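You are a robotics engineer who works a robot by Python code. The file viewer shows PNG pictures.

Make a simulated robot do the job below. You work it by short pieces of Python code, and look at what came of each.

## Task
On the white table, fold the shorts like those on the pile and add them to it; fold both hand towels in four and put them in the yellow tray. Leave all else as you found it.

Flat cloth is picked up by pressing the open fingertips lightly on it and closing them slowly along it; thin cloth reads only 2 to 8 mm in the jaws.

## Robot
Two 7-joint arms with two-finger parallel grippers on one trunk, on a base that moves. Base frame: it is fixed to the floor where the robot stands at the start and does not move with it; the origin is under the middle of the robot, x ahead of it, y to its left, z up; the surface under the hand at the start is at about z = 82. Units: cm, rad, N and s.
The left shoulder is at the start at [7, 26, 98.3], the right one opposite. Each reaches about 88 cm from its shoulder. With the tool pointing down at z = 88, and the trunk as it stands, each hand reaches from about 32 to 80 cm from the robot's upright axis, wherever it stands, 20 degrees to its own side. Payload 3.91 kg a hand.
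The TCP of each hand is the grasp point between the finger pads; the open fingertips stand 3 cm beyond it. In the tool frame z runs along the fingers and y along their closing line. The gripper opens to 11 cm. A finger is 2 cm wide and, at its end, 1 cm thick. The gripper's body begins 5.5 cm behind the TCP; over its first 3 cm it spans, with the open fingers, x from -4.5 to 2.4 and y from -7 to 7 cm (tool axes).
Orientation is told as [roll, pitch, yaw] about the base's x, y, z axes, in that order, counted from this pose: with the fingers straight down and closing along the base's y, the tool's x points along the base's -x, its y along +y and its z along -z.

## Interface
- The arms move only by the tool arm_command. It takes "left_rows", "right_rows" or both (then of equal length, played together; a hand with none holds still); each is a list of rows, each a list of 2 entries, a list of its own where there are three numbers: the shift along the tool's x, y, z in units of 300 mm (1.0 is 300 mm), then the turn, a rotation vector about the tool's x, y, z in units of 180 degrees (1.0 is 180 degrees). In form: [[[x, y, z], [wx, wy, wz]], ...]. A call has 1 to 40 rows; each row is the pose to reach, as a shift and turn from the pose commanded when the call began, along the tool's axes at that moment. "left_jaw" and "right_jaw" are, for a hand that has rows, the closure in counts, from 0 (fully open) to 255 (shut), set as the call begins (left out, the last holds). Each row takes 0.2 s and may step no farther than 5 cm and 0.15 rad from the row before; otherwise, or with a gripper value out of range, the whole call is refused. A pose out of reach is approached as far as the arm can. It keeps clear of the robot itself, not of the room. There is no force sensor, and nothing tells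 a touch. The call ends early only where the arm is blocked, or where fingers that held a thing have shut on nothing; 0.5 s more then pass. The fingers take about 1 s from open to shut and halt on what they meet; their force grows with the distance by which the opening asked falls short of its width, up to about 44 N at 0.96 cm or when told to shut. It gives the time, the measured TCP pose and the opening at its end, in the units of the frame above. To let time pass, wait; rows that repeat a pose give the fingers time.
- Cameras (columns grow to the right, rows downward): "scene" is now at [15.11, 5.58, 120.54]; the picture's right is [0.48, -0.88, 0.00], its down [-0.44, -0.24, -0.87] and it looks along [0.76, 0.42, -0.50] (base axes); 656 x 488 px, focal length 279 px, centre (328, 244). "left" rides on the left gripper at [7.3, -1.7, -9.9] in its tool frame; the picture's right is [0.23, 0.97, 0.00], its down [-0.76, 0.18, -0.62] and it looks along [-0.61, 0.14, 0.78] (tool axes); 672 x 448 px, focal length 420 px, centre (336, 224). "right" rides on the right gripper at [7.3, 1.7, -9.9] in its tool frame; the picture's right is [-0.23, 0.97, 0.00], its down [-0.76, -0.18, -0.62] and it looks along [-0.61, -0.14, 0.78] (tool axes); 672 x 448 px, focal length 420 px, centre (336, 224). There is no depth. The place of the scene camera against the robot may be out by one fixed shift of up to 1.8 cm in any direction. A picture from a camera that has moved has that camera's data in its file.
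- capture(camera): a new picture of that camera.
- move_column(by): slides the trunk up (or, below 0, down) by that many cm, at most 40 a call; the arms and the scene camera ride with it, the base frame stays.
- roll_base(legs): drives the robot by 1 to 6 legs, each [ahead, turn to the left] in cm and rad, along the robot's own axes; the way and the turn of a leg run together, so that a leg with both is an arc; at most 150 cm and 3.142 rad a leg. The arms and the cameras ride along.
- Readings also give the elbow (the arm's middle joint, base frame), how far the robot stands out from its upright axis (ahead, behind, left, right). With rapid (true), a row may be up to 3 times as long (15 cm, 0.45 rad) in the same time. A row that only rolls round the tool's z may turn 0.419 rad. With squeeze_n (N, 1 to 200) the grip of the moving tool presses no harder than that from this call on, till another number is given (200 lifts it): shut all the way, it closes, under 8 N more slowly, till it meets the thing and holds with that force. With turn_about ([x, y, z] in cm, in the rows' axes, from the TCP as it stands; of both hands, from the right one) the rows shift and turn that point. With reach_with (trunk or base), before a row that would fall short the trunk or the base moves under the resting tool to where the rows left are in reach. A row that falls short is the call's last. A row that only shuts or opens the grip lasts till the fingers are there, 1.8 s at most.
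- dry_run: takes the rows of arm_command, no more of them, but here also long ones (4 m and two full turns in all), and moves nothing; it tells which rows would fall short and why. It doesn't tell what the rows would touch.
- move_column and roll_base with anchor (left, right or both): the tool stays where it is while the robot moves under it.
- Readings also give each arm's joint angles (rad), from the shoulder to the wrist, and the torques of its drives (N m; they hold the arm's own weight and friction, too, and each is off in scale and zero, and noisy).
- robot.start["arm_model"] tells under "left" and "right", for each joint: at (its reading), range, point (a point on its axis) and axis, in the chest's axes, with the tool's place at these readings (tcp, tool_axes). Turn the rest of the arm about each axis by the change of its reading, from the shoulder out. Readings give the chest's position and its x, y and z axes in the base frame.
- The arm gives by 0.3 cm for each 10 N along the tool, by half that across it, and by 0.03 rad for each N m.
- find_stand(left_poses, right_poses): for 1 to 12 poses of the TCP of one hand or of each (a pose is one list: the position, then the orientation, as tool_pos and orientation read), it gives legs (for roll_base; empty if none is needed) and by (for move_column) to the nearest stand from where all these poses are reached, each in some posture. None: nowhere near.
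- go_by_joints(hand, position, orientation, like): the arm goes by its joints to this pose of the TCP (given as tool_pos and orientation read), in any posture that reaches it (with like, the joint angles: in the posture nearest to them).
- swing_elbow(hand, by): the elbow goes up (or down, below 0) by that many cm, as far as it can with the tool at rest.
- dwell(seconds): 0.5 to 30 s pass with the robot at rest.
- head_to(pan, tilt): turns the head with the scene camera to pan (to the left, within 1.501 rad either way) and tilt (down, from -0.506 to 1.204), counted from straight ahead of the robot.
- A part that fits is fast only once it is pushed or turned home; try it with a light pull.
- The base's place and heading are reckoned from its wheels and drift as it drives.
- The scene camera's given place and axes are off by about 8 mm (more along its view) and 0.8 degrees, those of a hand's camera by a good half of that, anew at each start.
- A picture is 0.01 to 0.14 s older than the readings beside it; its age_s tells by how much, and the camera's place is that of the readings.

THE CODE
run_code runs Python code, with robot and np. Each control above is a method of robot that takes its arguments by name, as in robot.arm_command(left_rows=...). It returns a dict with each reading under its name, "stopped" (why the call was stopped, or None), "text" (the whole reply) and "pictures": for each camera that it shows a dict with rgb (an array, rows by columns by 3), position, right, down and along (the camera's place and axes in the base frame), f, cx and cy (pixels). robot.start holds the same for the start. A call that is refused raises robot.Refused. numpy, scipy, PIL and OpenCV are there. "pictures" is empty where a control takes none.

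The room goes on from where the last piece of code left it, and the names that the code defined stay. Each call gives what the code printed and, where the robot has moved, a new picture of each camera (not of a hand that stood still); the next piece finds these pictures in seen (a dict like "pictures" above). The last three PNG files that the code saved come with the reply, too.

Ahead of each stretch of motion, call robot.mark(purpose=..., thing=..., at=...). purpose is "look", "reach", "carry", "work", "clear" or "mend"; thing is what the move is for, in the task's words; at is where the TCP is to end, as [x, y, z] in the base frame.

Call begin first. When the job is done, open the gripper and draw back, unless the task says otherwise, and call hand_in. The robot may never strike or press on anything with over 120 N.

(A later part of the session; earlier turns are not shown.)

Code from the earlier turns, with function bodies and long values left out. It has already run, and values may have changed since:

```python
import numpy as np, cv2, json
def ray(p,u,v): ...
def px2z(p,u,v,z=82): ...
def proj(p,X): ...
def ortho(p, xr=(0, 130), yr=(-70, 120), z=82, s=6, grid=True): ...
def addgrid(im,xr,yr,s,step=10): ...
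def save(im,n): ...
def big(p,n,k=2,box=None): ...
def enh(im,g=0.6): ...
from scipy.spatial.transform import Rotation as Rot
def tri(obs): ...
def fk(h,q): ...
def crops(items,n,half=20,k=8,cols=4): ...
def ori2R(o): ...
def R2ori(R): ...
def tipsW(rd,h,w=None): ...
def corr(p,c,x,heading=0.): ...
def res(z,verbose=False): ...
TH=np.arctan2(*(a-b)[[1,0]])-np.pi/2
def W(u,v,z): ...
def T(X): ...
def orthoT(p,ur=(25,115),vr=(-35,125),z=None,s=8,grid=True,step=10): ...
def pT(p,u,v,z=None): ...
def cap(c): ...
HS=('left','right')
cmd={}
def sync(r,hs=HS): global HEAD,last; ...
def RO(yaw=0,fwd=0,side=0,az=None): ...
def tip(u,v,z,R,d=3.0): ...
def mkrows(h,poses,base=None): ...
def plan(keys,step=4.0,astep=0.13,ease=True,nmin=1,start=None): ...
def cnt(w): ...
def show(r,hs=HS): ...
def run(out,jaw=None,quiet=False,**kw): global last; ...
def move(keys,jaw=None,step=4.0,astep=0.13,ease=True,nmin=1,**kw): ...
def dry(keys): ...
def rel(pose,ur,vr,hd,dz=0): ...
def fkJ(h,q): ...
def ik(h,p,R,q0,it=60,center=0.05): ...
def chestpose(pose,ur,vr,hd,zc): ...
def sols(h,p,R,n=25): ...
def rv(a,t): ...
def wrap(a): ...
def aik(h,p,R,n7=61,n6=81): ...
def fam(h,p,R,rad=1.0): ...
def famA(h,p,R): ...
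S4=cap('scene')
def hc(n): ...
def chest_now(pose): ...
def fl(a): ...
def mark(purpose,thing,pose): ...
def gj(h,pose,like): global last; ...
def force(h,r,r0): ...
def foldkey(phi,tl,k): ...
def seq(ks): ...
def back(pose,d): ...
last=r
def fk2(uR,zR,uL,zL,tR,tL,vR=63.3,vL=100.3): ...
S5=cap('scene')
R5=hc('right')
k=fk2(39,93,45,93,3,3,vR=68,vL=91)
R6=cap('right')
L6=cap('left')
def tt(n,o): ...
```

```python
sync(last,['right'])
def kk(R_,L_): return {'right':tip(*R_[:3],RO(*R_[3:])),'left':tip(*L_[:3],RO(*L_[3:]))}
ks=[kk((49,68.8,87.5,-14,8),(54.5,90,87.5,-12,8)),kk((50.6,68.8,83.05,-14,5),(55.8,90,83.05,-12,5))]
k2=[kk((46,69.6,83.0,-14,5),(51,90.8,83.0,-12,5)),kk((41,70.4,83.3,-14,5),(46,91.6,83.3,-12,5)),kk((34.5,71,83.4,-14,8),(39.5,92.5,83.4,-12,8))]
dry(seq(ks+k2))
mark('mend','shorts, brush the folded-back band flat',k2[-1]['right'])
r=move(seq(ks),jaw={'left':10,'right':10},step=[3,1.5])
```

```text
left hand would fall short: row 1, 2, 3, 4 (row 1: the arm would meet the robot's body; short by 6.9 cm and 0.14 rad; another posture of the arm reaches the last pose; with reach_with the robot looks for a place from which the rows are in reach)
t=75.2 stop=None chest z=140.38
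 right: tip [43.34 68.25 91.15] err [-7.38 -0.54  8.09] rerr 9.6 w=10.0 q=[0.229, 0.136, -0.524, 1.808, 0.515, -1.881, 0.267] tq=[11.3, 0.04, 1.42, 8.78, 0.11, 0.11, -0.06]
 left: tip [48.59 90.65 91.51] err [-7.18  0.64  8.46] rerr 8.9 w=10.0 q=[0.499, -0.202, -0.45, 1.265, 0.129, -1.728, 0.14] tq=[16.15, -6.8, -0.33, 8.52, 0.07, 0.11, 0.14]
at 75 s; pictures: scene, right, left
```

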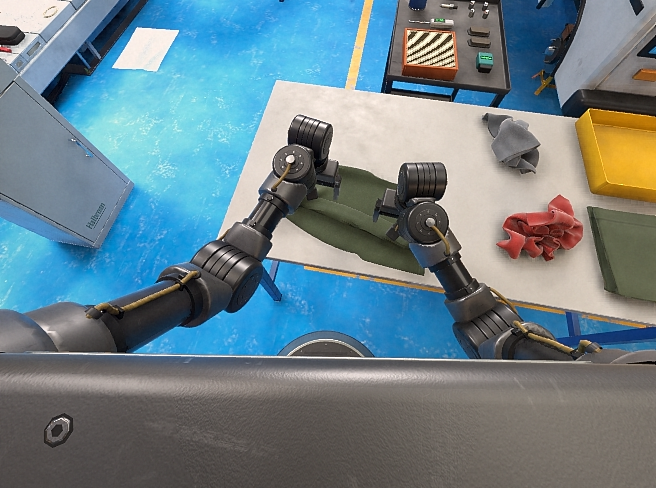

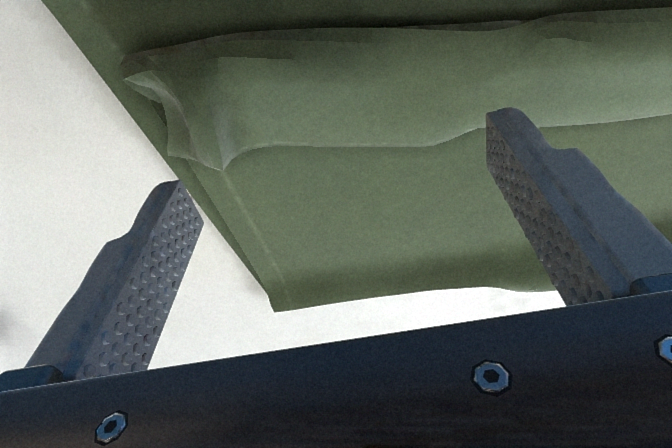

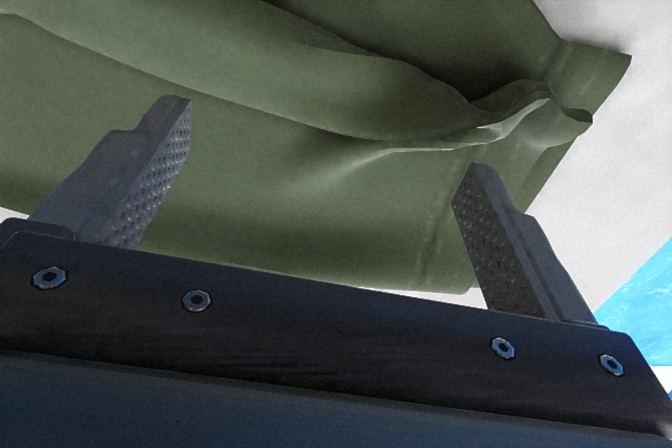

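```python
print(last['text'][:300])
sync(last)
def dryout(out):
    n=len(next(iter(out.values()))); idx=np.unique(np.linspace(0,n-1,min(n,40)).round().astype(int))
    return robot.dry_run(**{h+'_rows':mkrows(h,[out[h][i] for i in idx]) for h in out})['text']
def move(keys,jaw=None,step=4.0,astep=0.13,ease=True,nmin=1,pre=0,force_=False,**kw):
    out=plan(keys,step,astep,ease,nmin)
    if pre: out={h:[cmd[h]]*pre+out[h] for h in out}
    t=dryout(out)
    if 'every row' not in t and not force_: raise RuntimeError('NOT MOVED: '+t)
    r=run(out,jaw,**kw)
    if 'short' in r['text']: print(r['text'][:400]); sync(r,list(out))
    return r
def test(keys,**kw): print(dryout(plan(keys,**kw)))
for vL in(92,94,95):
  for side in(0,-10):
    ks=[kk((49,69.3,87.5,-14,8),(54.5,vL,87.5,-8,8,side)),kk((50.8,69.3,83.05,-14,5),(55.8,vL,83.05,-8,5,0))]
    k2=[kk((46,70,83.0,-14,5),(51,vL+.6,83.0,-8,5)),kk((41,70.8,83.3,-14,5),(46,vL+1.2,83.3,-8,5)),kk((34.5,71.5,83.4,-14,8),(41,vL+2,83.4,-8,8))]
    print(vL,side,end=' ');test(seq(ks+k2))
```

```text
time: 75.2
left_tool_pos: [65.26, 79.34, 94.5]
left_orientation: [0.009, -0.077, -0.253]
left_grip_width: 10.0
left_joint angles: [0.499, -0.202, -0.45, 1.265, 0.129, -1.728, 0.14]
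left_joint torques: [16.15, -6.8, -0.33, 8.52, 0.07, 0.11, 0.14]
left_elbow: [36.7, 94.1, 109.4]
left hand out of reach
92 0 every row is in reach
92 -10 left hand would fall short: row 1, 2, 3, 4, 5, 6 (row 1: the arm would meet the robot's body; short by 2.2 cm and 0.052 rad; another posture of the arm reaches the last pose; with reach_with the robot looks for a place from which the rows are in reach)
94 0 every row is in reach
94 -10 left hand would fall short: row 1, 2, 3, 4 (row 1: the arm would meet the robot's body; short by 2.4 cm and 0.052 rad; another posture of the arm reaches the last pose; with reach_with the robot looks for a place from which the rows are in reach)
95 0 every row is in reach
95 -10 left hand would fall short: row 1, 2, 3 (row 1: the arm would meet the robot's body; short by 2.4 cm and 0.052 rad; another posture of the arm reaches the last pose; with reach_with the robot looks for a place from which the rows are in reach)
at 75 s; pictures: scene
```

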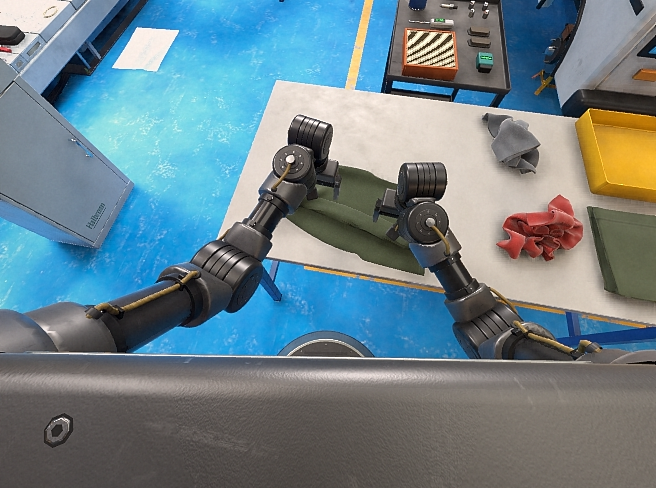

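```python
vL=93
ks=[kk((49,69.3,87.5,-14,8),(54.5,vL,87.5,-8,8)),kk((50.8,69.3,83.05,-14,5),(56.2,vL,83.05,-8,5))]
k2=[kk((46,70,83.0,-14,5),(51,vL+.6,83.0,-8,5)),kk((41,70.8,83.3,-14,5),(46,vL+1.2,83.3,-8,5)),kk((34.5,71.5,83.4,-14,8),(41,vL+2,83.4,-8,8))]
r=move(seq(ks),step=[3,1.5])
```

```text
t=77.1 stop=None chest z=140.38
 right: tip [50.92 69.26 83.03] err [ 0.12 -0.04 -0.02] rerr 0.2 w=10.0 q=[0.356, -0.07, -0.265, 1.272, 0.485, -1.55, 0.201] tq=[14.35, -2.11, -0.11, 9.31, 0.12, -0.08, -0.07]
 left: tip [56.29 92.87 82.98] err [ 0.07 -0.12 -0.07] rerr 0.6 w=10.0 q=[0.89, -0.295, -0.244, 0.236, 0.012, -1.07, 0.056] tq=[20.71, -5.04, -0.25, 7.56, -0.01, -0.02, 0.16]
at 77 s; pictures: scene, right, left
```

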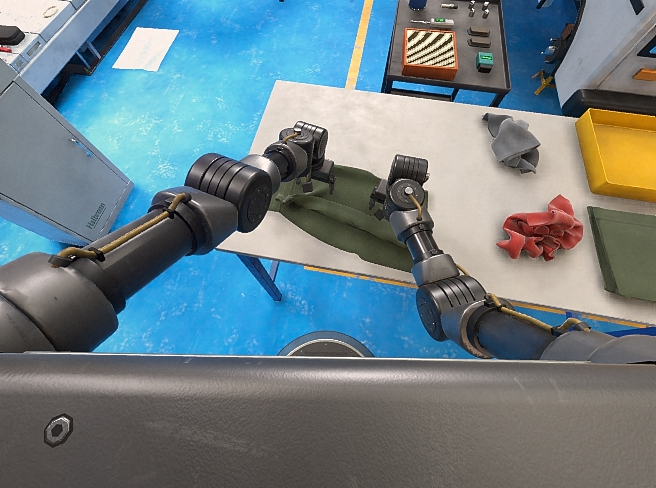

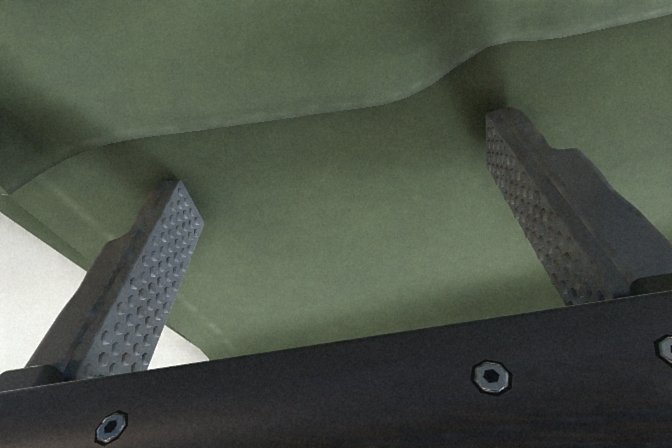

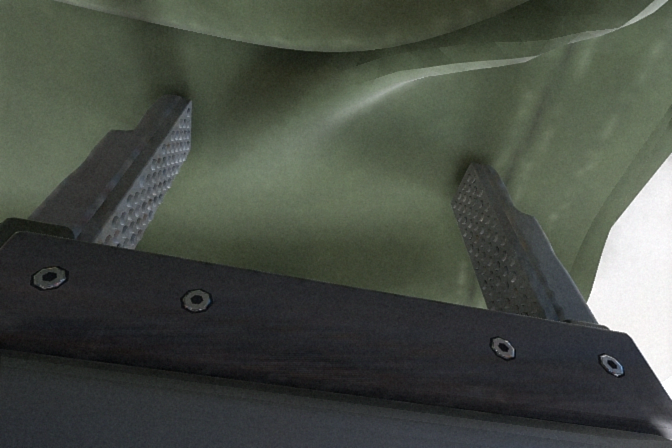

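```python
r=move(seq([kk((46.5,70,83.1,-14,5),(52,vL+.6,83.2,-8,5)),kk((44,70.4,83.3,-14,5),(49.5,vL+.9,83.4,-8,5))]),step=1.5)
```

```text
t=78.8 stop=None chest z=140.38
 right: tip [44.1  70.37 83.23] err [ 0.09 -0.03 -0.07] rerr 0.2 w=10.0 q=[0.209, 0.0, -0.445, 1.513, 0.567, -1.639, 0.29] tq=[12.11, -3.37, 0.66, 8.9, -0.04, -0.06, -0.13]
 left: tip [49.59 93.87 83.34] err [ 0.07 -0.02 -0.06] rerr 0.5 w=10.0 q=[0.494, -0.183, -0.353, 1.021, 0.054, -1.454, 0.03] tq=[16.28, -6.12, -0.26, 8.44, -0.01, -0.04, 0.11]
at 79 s; pictures: scene, right, left
```

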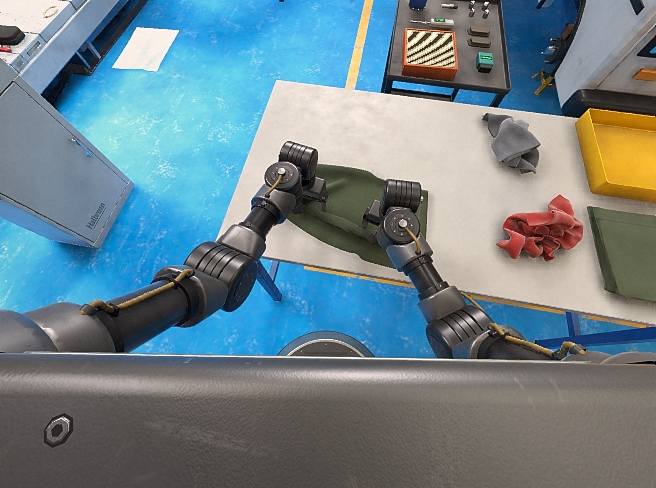

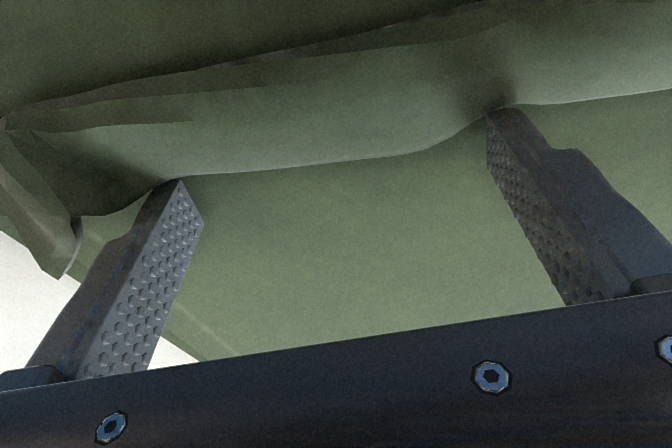

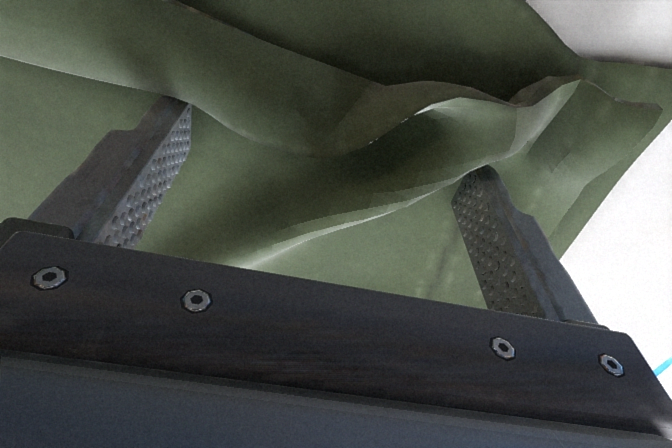

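```python
r=move(seq([kk((39.5,71,83.5,-14,6),(45.5,vL+1.3,83.5,-8,6)),kk((34.5,71.5,83.5,-14,8),(41,vL+2,83.5,-8,8))]),step=1.5)
S6=cap('scene');save(orthoT(S6,(25,85),(45,120),s=12,step=5,z=82.5),'a.png')
```

```text
t=81.0 stop=None chest z=140.38
 right: tip [34.55 71.5  83.42] err [ 0.05  0.   -0.08] rerr 0.2 w=10.0 q=[0.072, 0.169, -0.773, 1.794, 0.658, -1.66, 0.541] tq=[7.7, -2.2, 1.52, 8.46, 0.01, 0.07, -0.11]
 left: tip [41.14 95.05 83.37] err [ 0.15  0.06 -0.13] rerr 0.5 w=10.0 q=[0.227, -0.072, -0.435, 1.463, 0.075, -1.562, 0.051] tq=[12.23, -5.65, 0.02, 8.09, 0.0, -0.01, 0.12]
at 81 s; pictures: scene, right, left, a.png
```

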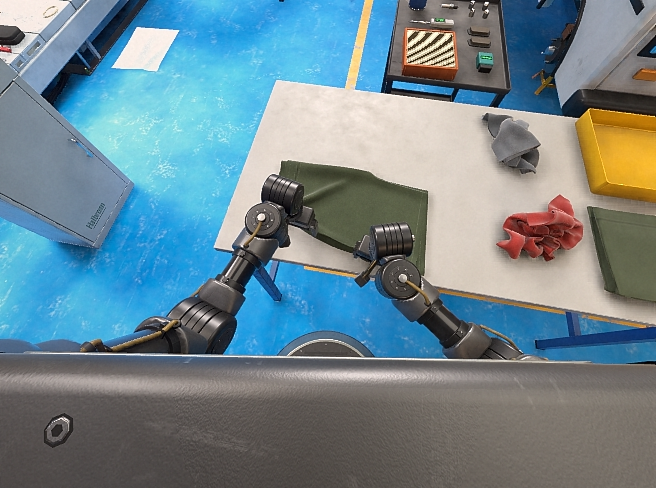

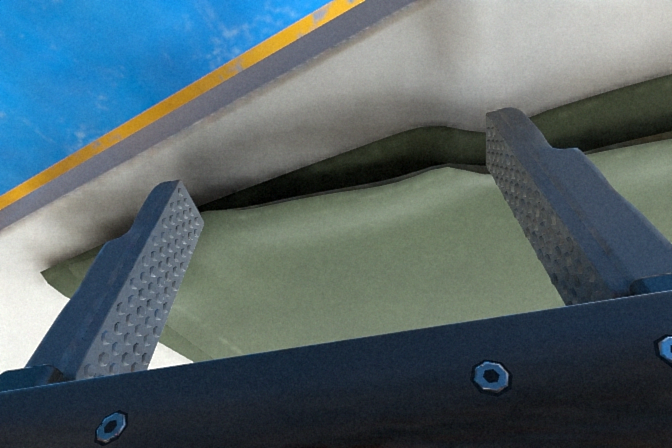

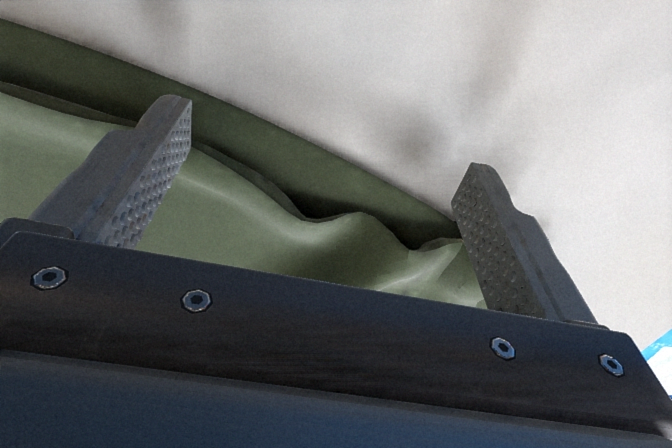

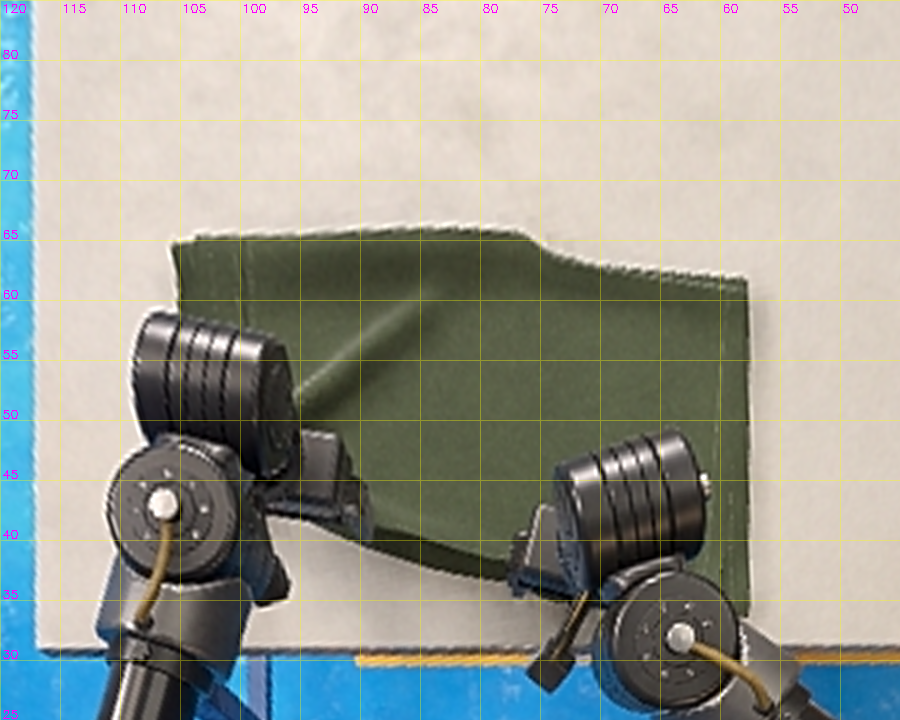

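```python
c0=np.array([51,82.]);c1=np.array([58,77.5])
def rotkey(t,pL,pR,yL,yR,z,leanR=25,leanL=0,ang=90):
    a=np.radians(ang*t);M=np.array([[np.cos(a),-np.sin(a)],[np.sin(a),np.cos(a)]]);c=c0+(c1-c0)*t;o={}
    for h,p,y,ln in(('left',pL,yL,leanL*t),('right',pR,yR,leanR*t*t)):
        R=RO(y+ang*t,0)@Rot.from_euler('y',-ln,degrees=True).as_matrix()
        uv=c+M@(np.array(p)-c0); zz=z[h] if isinstance(z,dict) else z
        pos,_=tip(uv[0],uv[1],zz,R)
        if ln>0: pos=pos+np.array([0,0,np.sin(np.radians(ln))])
        o[h]=(pos,R)
    return o
print(T(rotkey(1,(56,97),(46,68),0,-90,83)['right'][1][:,2]))
for dz in(0,-4):
 for yL in(0,-45,-90):
  pL_,pR_=(55.5,97),(46,68)
  ks=[kk((43,70,90,-50,8),(47,96,90,yL/2,8)),rotkey(0,pL_,pR_,yL,-90,87)]+[rotkey(t,pL_,pR_,yL,-90,82.6) for t in np.linspace(0,1,7)]
  ks=[{h:(k[h][0]-[0,0,dz],k[h][1]) for h in HS} for k in ks]
  print(dz,yL,end=' ');test(seq(ks))
```

```text
[ 4.22618262e-01  1.38435930e-18 -9.06307787e-01]
0 0 left hand would fall short: row 12, 13, 20 (row 12: the arm is stretched; short by 0.3 cm and 0.0 rad; another posture of the arm reaches the last pose; with reach_with the robot looks for a place from which the rows are in reach)
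right hand would fall short: row 22, 23, 24, 25, 26 (row 22: the arm is stretched; short by 1.8 cm and 0.122 rad; the last pose is in reach with the trunk moved by -5.0 cm; with reach_with the robot looks for a place from which the rows are in reach)
0 -45 left hand would fall short: row 12, 13, 20 (row 12: the arm is stretched; short by 0.4 cm and 0.0 rad; another posture of the arm reaches the last pose; with reach_with the robot looks for a place from which the rows are in reach)
right hand would fall short: row 22, 23, 24, 25, 26 (row 22: the arm is stretched; short by 1.8 cm and 0.122 rad; the last pose is in reach with the trunk moved by -5.0 cm; with reach_with the robot looks for a place from which the rows are in reach)
0 -90 left hand would fall short: row 13, 20 (row 13: the arm is stretched; short by 1.0 cm and 0.017 rad; another posture of the arm reaches the last pose; with reach_with the robot looks for a place from which the rows are in reach)
right hand would fall short: row 22, 23, 24, 25, 26 (row 22: the arm is stretched; short by 1.5 cm and 0.105 rad; the last pose is in reach with the trunk moved by -5.0 cm; with reach_with the robot looks for a place from which the rows are in reach)
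-4 0 left hand would fall short: row 20, 25, 26 (row 20: the arm would meet the robot's body; short by 1.6 cm and 0.105 rad; the last pose is in reach with the trunk moved by -10.0 cm; with reach_with the robot looks for a place from which the rows are in reach)
-4 -45 left hand would fall short: row 12, 13 (row 12: joint 3 at its end (1 is at the shoulder); short by 1.3 cm and 0.0 rad; another posture of the arm reaches the last pose; with reach_with the robot looks for a place from which the rows are in reach)
-4 -90 left hand would fall short: row 19 (row 19: the arm would meet the robot's body; short by 0.7 cm and 0.052 rad; another posture of the arm reaches the last pose; with reach_with the robot looks for a place from which the rows are in reach)
at 81 s; pictures: scene
```

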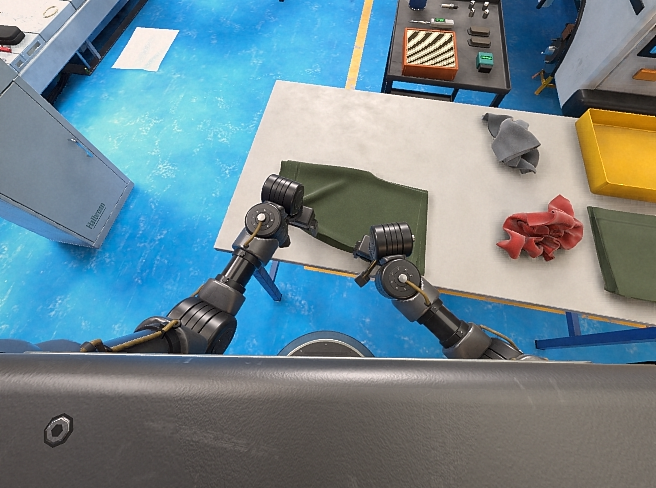

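```python
def relk(ks,stand,dz=0): return [{h:rel(k[h],*stand,dz) for h in k} for k in ks]
for stand in((0,79,0),(3,79,0),(6,79,0)):
 for yL in(0,-45):
  ks=[rotkey(0,pL_,pR_,yL,-90,88)]+[rotkey(t,pL_,pR_,yL,-90,82.6,leanR=20) for t in np.linspace(0,1,7)]
  print(stand,yL,end=' ');test(seq(relk(ks,stand,0)))
```

```text
(0, 79, 0) 0 right hand would fall short: row 21, 22, 23, 24 (row 21: the arm is stretched; short by 1.7 cm and 0.105 rad; the last pose is in reach with the trunk moved by -5.0 cm; with reach_with the robot looks for a place from which the rows are in reach)
(0, 79, 0) -45 right hand would fall short: row 21, 22, 23, 24 (row 21: the arm is stretched; short by 1.7 cm and 0.105 rad; the last pose is in reach with the trunk moved by -5.0 cm; with reach_with the robot looks for a place from which the rows are in reach)
(3, 79, 0) 0 every row is in reach
(3, 79, 0) -45 every row is in reach
(6, 79, 0) 0 every row is in reach
(6, 79, 0) -45 every row is in reach
at 81 s; pictures: scene
```

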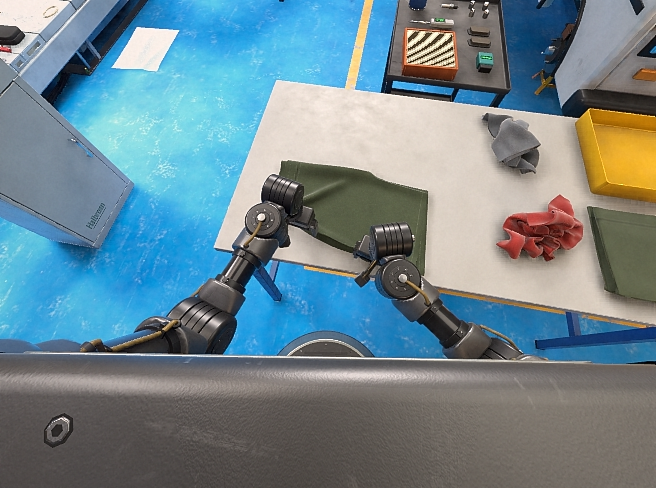

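```python
k=kk((34,73,91,-30,8),(38,102,91,0,8))
mark('reach','shorts, to turn them waist toward me',rotkey(0,pL_,pR_,0,-90,88)['right'])
r=move(seq([kk((34.3,71.5,87,-17,8),(40.5,96,87,-6,8)),k]),step=3.5)
r=robot.roll_base(legs=[[11.3,float(np.radians(-9.6))]]);sync(r);show(r)
def base():
    x,y,th=last['robot x, y, heading'];b=T([x,y,0]);return np.array([b[0],b[1],np.degrees(th-TH)]).round(1)
print(base())
S6=cap('scene');save(orthoT(S6,(25,85),(45,120),s=12,step=5,z=82.5),'a.png')
```

```text
t=82.9 stop=None chest z=140.33
 right: tip [34.02 72.99 90.91] err [-0.01 -0.01 -0.09] rerr 0.5 w=10.0 q=[0.257, 0.274, -1.007, 1.993, 0.719, -1.92, 1.011] tq=[8.99, -1.47, 3.03, 8.28, 0.21, 0.11, -0.14]
 left: tip [ 38.11 102.09  90.88] err [ 0.1   0.09 -0.12] rerr 0.5 w=10.0 q=[0.15, -0.117, -0.079, 1.801, -0.358, -1.834, 0.251] tq=[11.34, -3.1, -1.31, 7.64, 0.11, 0.0, 0.15]
t=84.8 stop=None chest z=140.34
 left: tip [52.54 95.21 90.94] err [0. 0. 0.] rerr 0.0 w=10.0 q=[0.15, -0.117, -0.082, 1.803, -0.356, -1.834, 0.255] tq=[10.64, -3.56, -1.03, 8.17, 0.05, 0.15, 0.18]
 right: tip [43.66 67.22 90.97] err [0. 0. 0.] rerr 0.0 w=10.0 q=[0.255, 0.274, -1.005, 1.993, 0.719, -1.92, 1.007] tq=[9.49, -0.91, 2.45, 8.26, 0.04, 0.19, -0.03]
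[ 5.1 78.9  0.1]
at 85 s; pictures: scene, right, left, a.png
```

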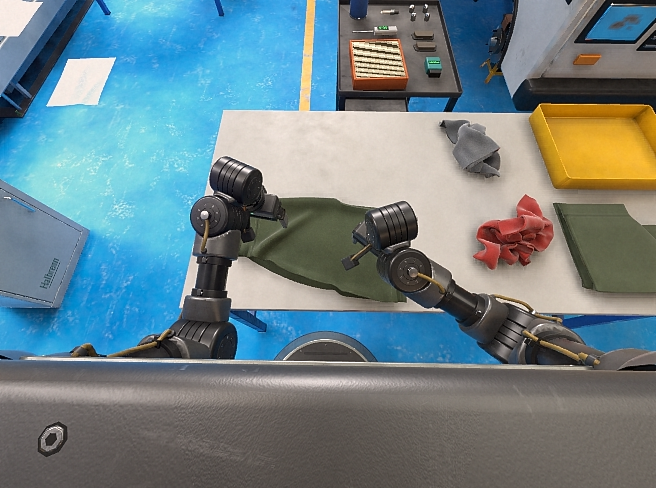

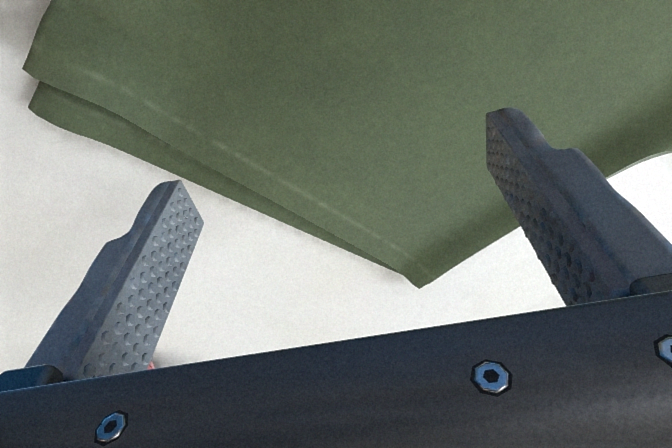

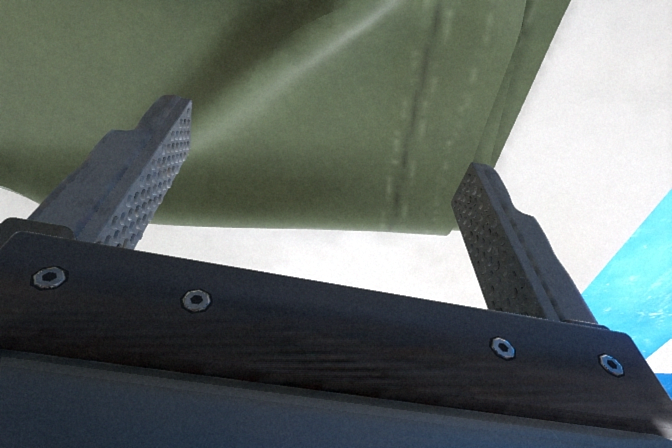

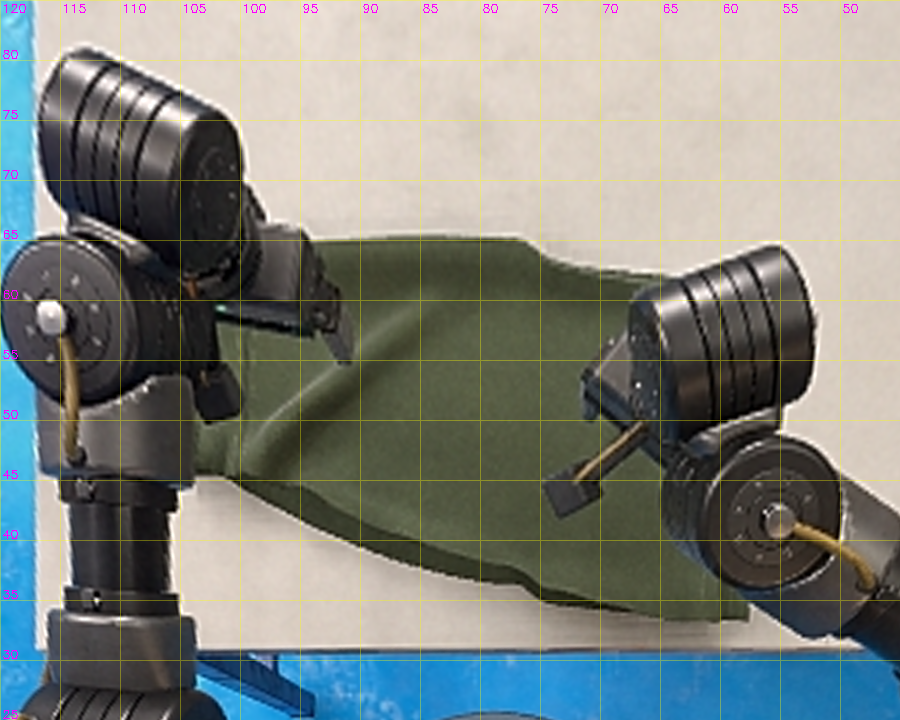

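```python
pL_,pR_=(57,97),(46.5,68)
ks=[rotkey(0,pL_,pR_,0,-90,85),rotkey(0,pL_,pR_,0,-90,82.55)]
test(seq(ks+[rotkey(t,pL_,pR_,0,-90,82.6,leanR=15) for t in np.linspace(0,1,7)[1:]]))
r=move(seq(ks),jaw={'left':9,'right':10},step=[3,1.0])
```

```text
every row is in reach
t=87.6 stop=None chest z=140.35
 left: tip [57.12 97.   82.62] err [ 0.13 -0.02  0.07] rerr 0.5 w=9.01 q=[0.326, -0.052, -0.115, 1.309, -0.251, -1.646, 0.375] tq=[13.12, -2.6, -0.59, 6.48, 0.1, 0.19, 0.13]
 right: tip [46.59 67.96 82.56] err [ 0.08 -0.04  0.01] rerr 0.2 w=10.0 q=[0.201, 0.024, -0.74, 1.545, 0.965, -1.754, 1.34] tq=[9.82, -3.39, 0.4, 8.52, 0.07, -0.26, -0.09]
at 88 s; pictures: scene, right, left
```

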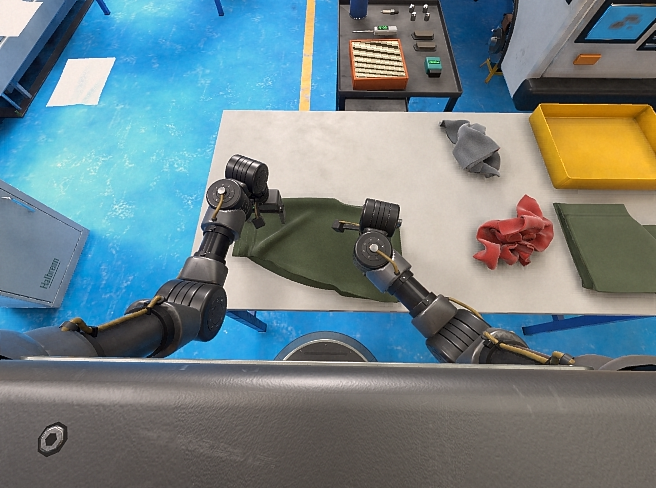

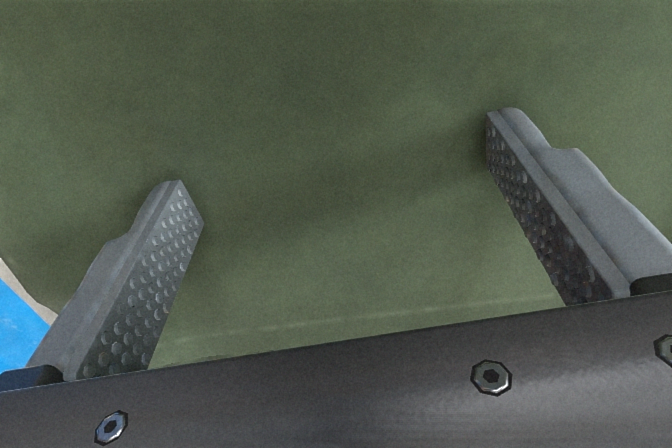

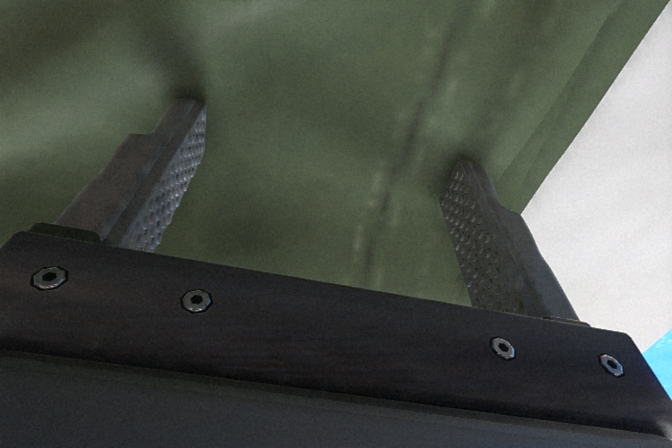

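```python
zz={'left':82.4,'right':82.3}
mark('work','shorts, turn them waist toward me',rotkey(1,pL_,pR_,0,-90,zz,leanR=15)['right'])
r=move(seq([rotkey(t,pL_,pR_,0,-90,zz,leanR=15) for t in (0,0.06,0.125)]),step=[0.3,1.2,1.2])
S7=cap('scene');save(orthoT(S7,(25,85),(45,120),s=12,step=5,z=82.5),'a.png')
```

```text
t=89.2 stop=None chest z=140.34
 left: tip [55.01 97.27 82.63] err [ 0.16 -0.06  0.23] rerr 0.5 w=9.01 q=[0.258, -0.049, -0.133, 1.408, -0.164, -1.667, 0.497] tq=[9.46, -1.77, -0.35, 6.08, 0.06, -0.29, 0.14]
 right: tip [50.15 66.82 82.49] err [-0.04 -0.02  0.19] rerr 0.2 w=10.0 q=[0.239, -0.031, -0.59, 1.449, 0.834, -1.714, 1.127] tq=[10.28, -2.66, 0.37, 7.72, -0.01, 0.3, -0.16]
at 89 s; pictures: scene, right, left, a.png
```

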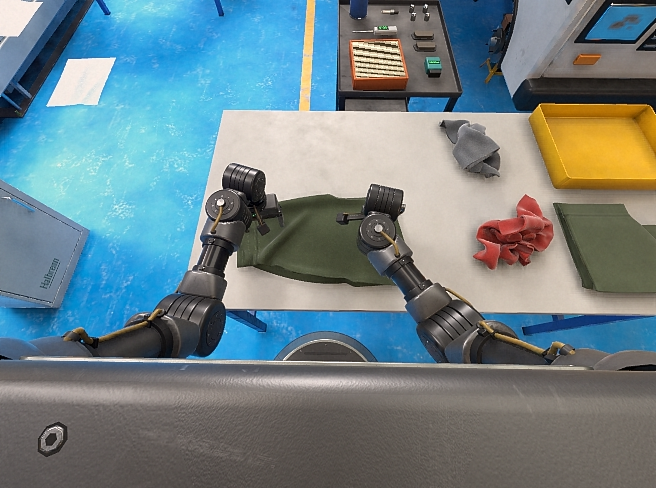

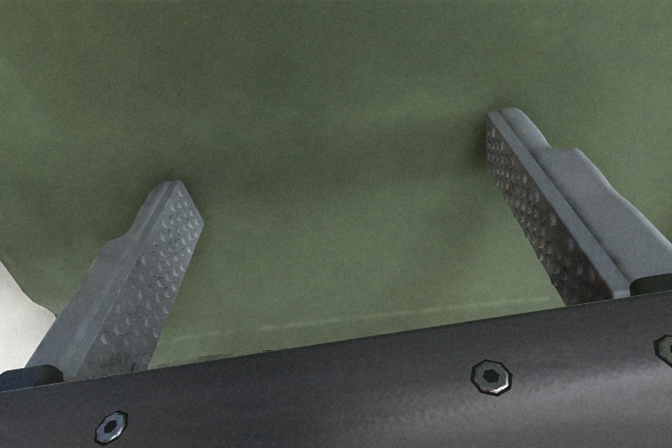

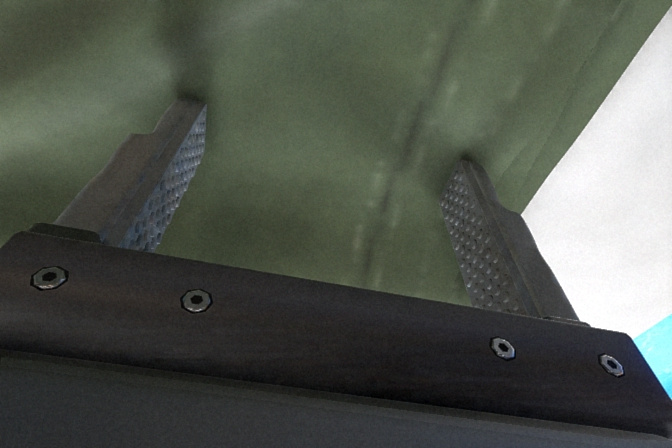

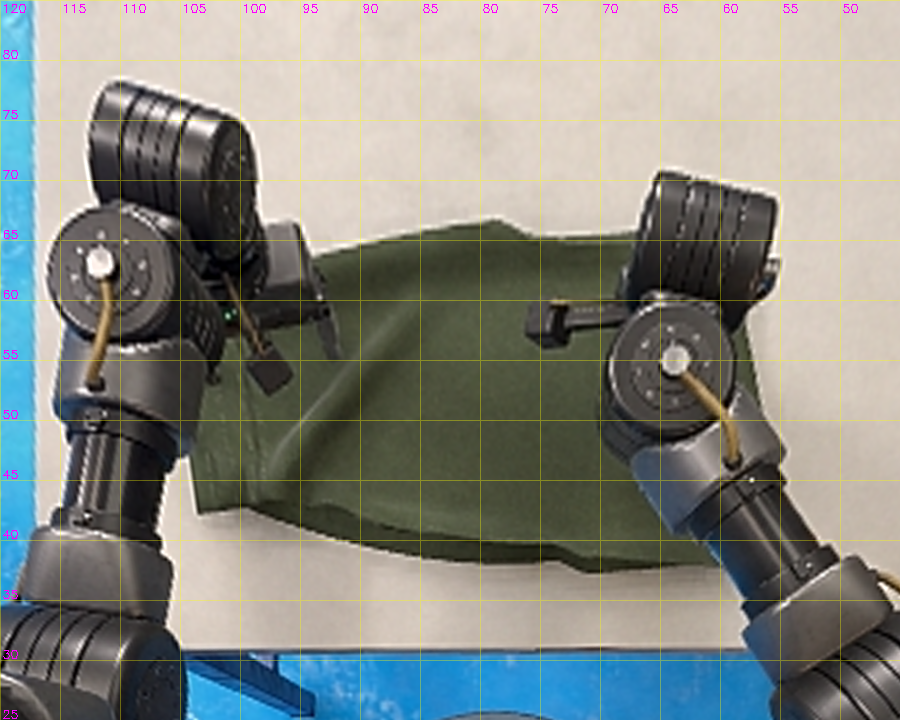

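```python
zz={'left':82.43,'right':82.33}
for ln in(0,8,15):
    ks=[rotkey(t,pL_,pR_,0,-90,zz,leanR=ln) for t in np.linspace(0.125,1,12)[1:]]
    t=dryout(plan(seq(ks),step=2.2));print(ln,t)
    if 'every' in t: break
r=move(seq(ks),step=2.2)
S7=cap('scene');save(orthoT(S7,(25,95),(45,120),s=12,step=5,z=82.5),'a.png')
```

```text
0 right hand would fall short: row 10, 11, 12, 13 (row 10: the arm is stretched; short by 0.6 cm and 0.035 rad; the last pose is in reach with the trunk moved by -10.0 cm; with reach_with the robot looks for a place from which the rows are in reach)
8 right hand would fall short: row 12, 13 (row 12: the arm is stretched; short by 1.9 cm and 0.122 rad; the last pose is in reach with the trunk moved by -15.0 cm; with reach_with the robot looks for a place from which the rows are in reach)
15 every row is in reach
t=92.3 stop=None chest z=140.33
 left: tip [43.04 83.58 82.6 ] err [0.07 0.08 0.17] rerr 0.6 w=9.01 q=[0.136, -0.026, -0.773, 1.595, 0.508, -1.738, 1.838] tq=[7.24, -6.5, -0.25, 6.75, 0.07, 0.3, 0.15]
 right: tip [72.01 73.02 82.73] err [0.01 0.03 0.14] rerr 0.2 w=10.0 q=[0.798, -0.234, -0.363, 0.422, 0.009, -1.004, 0.422] tq=[18.36, -5.99, 0.02, 7.76, -0.07, 0.31, -0.12]
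at 92 s; pictures: scene, right, left, a.png
```

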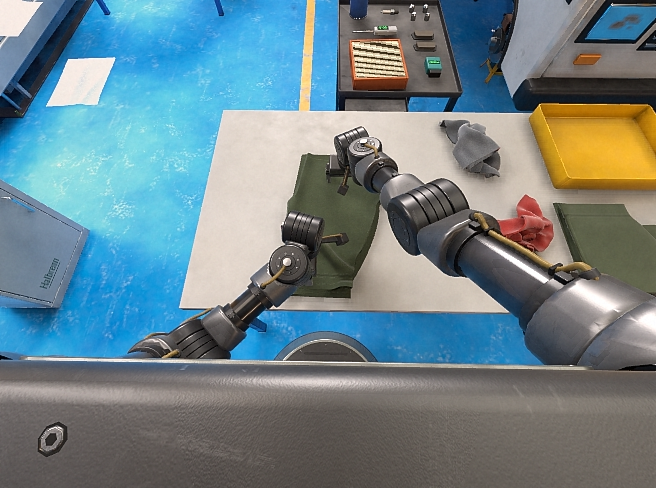

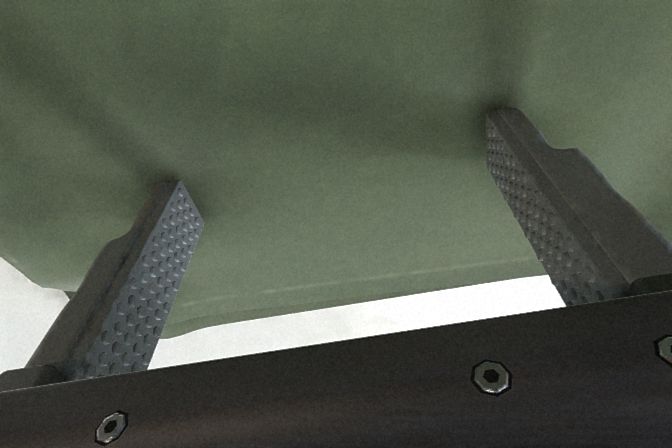

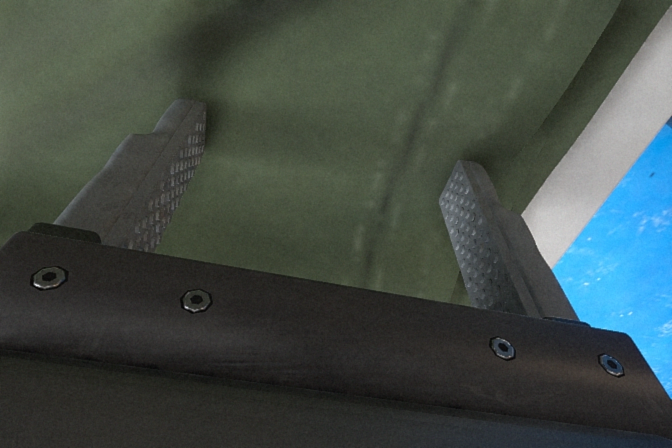

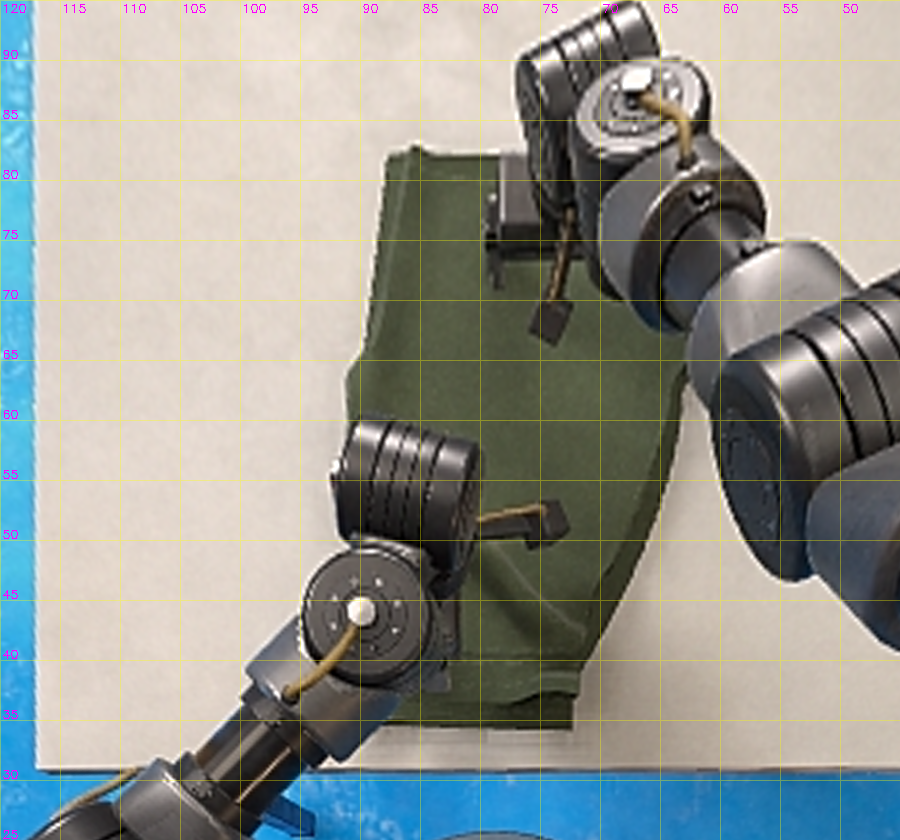

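```python
def K(R_=None,L_=None):
    o={}
    if L_ is not None:o['left']=tip(*L_[:3],RO(*L_[3:]))
    if R_ is not None:o['right']=tip(*R_[:3],RO(*R_[3:]))
    return o
ks=[K((71,73,86,0,15),(43,84,86,90,0,0)),K((56,70,90,45,8,6),(41,89,89,90,0,-8)),K((39.5,73,88,90,0,12),(39.5,91,88,90,0,-12))]
mark('reach','shorts, waistband',ks[-1]['right'])
r=move(seq(ks),jaw={'left':9,'right':10},step=[2.5,4,4])
S8=cap('scene');R8=cap('right');L8=cap('left')
save(np.hstack([orthoT(c,(28,90),(55,100),s=10,step=5,z=82.8) for c in(S8,L8,R8)]),'a.png')
```

```text
Traceback (most recent call last):
  File "code48", line 9, in <module>
    r=move(seq(ks),jaw={'left':9,'right':10},step=[2.5,4,4])
  File "code38", line 11, in move
    if 'every row' not in t and not force_: raise RuntimeError('NOT MOVED: '+t)
                                            ^^^^^^^^^^^^^^^^^^^^^^^^^^^^^^^^^^^
RuntimeError: NOT MOVED: right hand would fall short: row 10 (row 10: the arm would meet the robot's body; short by 1.2 cm and 0.07 rad; another posture of the arm reaches the last pose; with reach_with the robot looks for a place from which the rows are in reach)
at 92 s; pictures: scene
```

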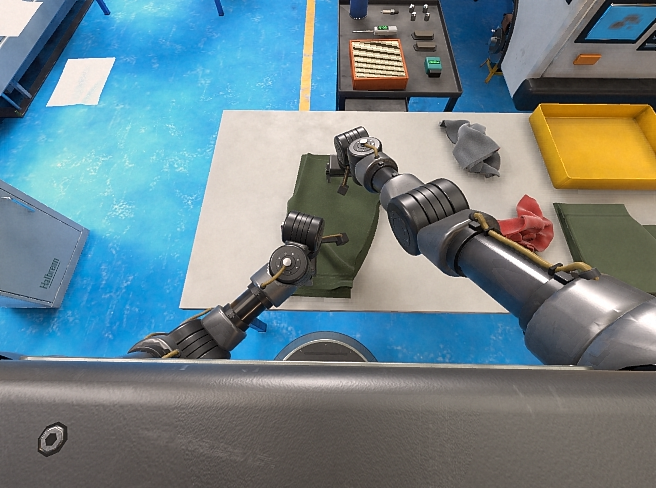

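```python
for vm in(66,62):
  for sd in(12,18):
    ks=[K((70,72,86,0,15),(43,84,86,90,0,0)),K((55,vm,90,45,8,10),(41,89,89,90,0,-8)),K((39.5,72,88,90,0,sd),(39.5,91,88,90,0,-sd))]
    print(vm,sd,end=' ');test(seq(ks),step=[2.5,4,4])
    f=[K((39.5,74.5,82.6,90,0,sd),(39.5,90,82.6,90,0,-sd)),K((39.5,74.5,90,90,15,sd),(39.5,90,90,90,15,-sd)),K((43,74.5,100,90,25,sd),(43,90,100,90,25,-sd)),K((55,74.5,100,90,15,sd),(55,90,100,90,15,-sd)),K((68,74.5,90,90,5,sd),(68,90,90,90,5,-sd)),K((70,74.5,84.5,90,5,sd),(70,90,84.5,90,5,-sd))]
    print('   fold',len(plan(seq(ks))['left']),len(plan(seq(ks+f))['left']),end=' ');test(seq(ks+f))
```

```text
66 12 every row is in reach
   fold 15 29 every row is in reach
66 18 every row is in reach
   fold 15 29 left hand would fall short: row 26, 27, 28, 29 (row 26: the arm would meet the robot's body; short by 1.1 cm and 0.017 rad; another posture of the arm reaches the last pose; with reach_with the robot looks for a place from which the rows are in reach)
62 12 every row is in reach
   fold 15 29 every row is in reach
62 18 every row is in reach
   fold 15 29 left hand would fall short: row 26, 27, 28, 29 (row 26: the arm would meet the robot's body; short by 1.1 cm and 0.017 rad; another posture of the arm reaches the last pose; with reach_with the robot looks for a place from which the rows are in reach)
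at 92 s; pictures: scene
```

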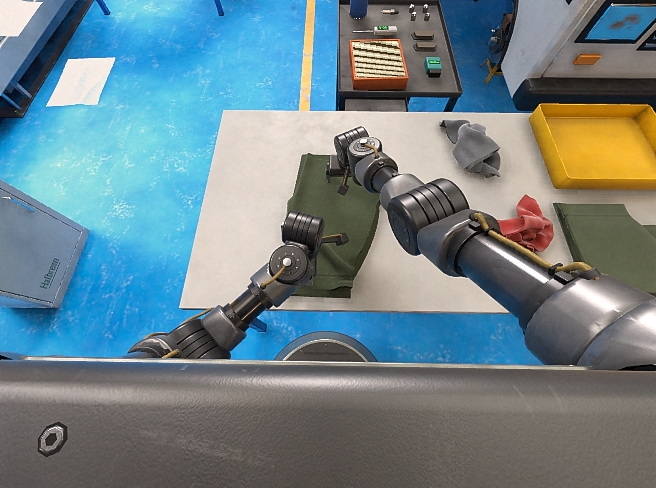

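```python
ks=[K((70,72,86,0,15),(43,84,86,90,0,0)),K((55,66,90,45,8,10),(41,89,89,90,0,-8)),K((39.5,72,88,90,0,12),(39.5,91,88,90,0,-12))]
mark('reach','shorts, waistband',ks[-1]['right'])
r=move(seq(ks),jaw={'left':9,'right':10},step=[2.5,4,4])
S8=cap('scene');R8=cap('right');L8=cap('left')
save(np.hstack([orthoT(c,(28,90),(55,100),s=10,step=5,z=82.8) for c in(S8,L8,R8)]),'a.png')
```

```text
t=96.8 stop=None chest z=140.37
 left: tip [39.61 90.98 87.98] err [ 0.12 -0.01 -0.02] rerr 0.2 w=9.01 q=[-0.084, 0.005, -0.44, 1.995, 0.572, -1.874, 1.463] tq=[6.11, -2.83, -0.72, 7.75, -0.21, -0.03, 0.17]
 right: tip [39.56 71.95 87.94] err [ 0.06 -0.05 -0.05] rerr 0.1 w=10.0 q=[0.948, 0.37, -1.628, 1.894, -1.229, -0.613, 1.36] tq=[15.41, 0.09, 6.13, 5.67, 0.31, 0.04, -0.05]
at 97 s; pictures: scene, right, left, a.png
```

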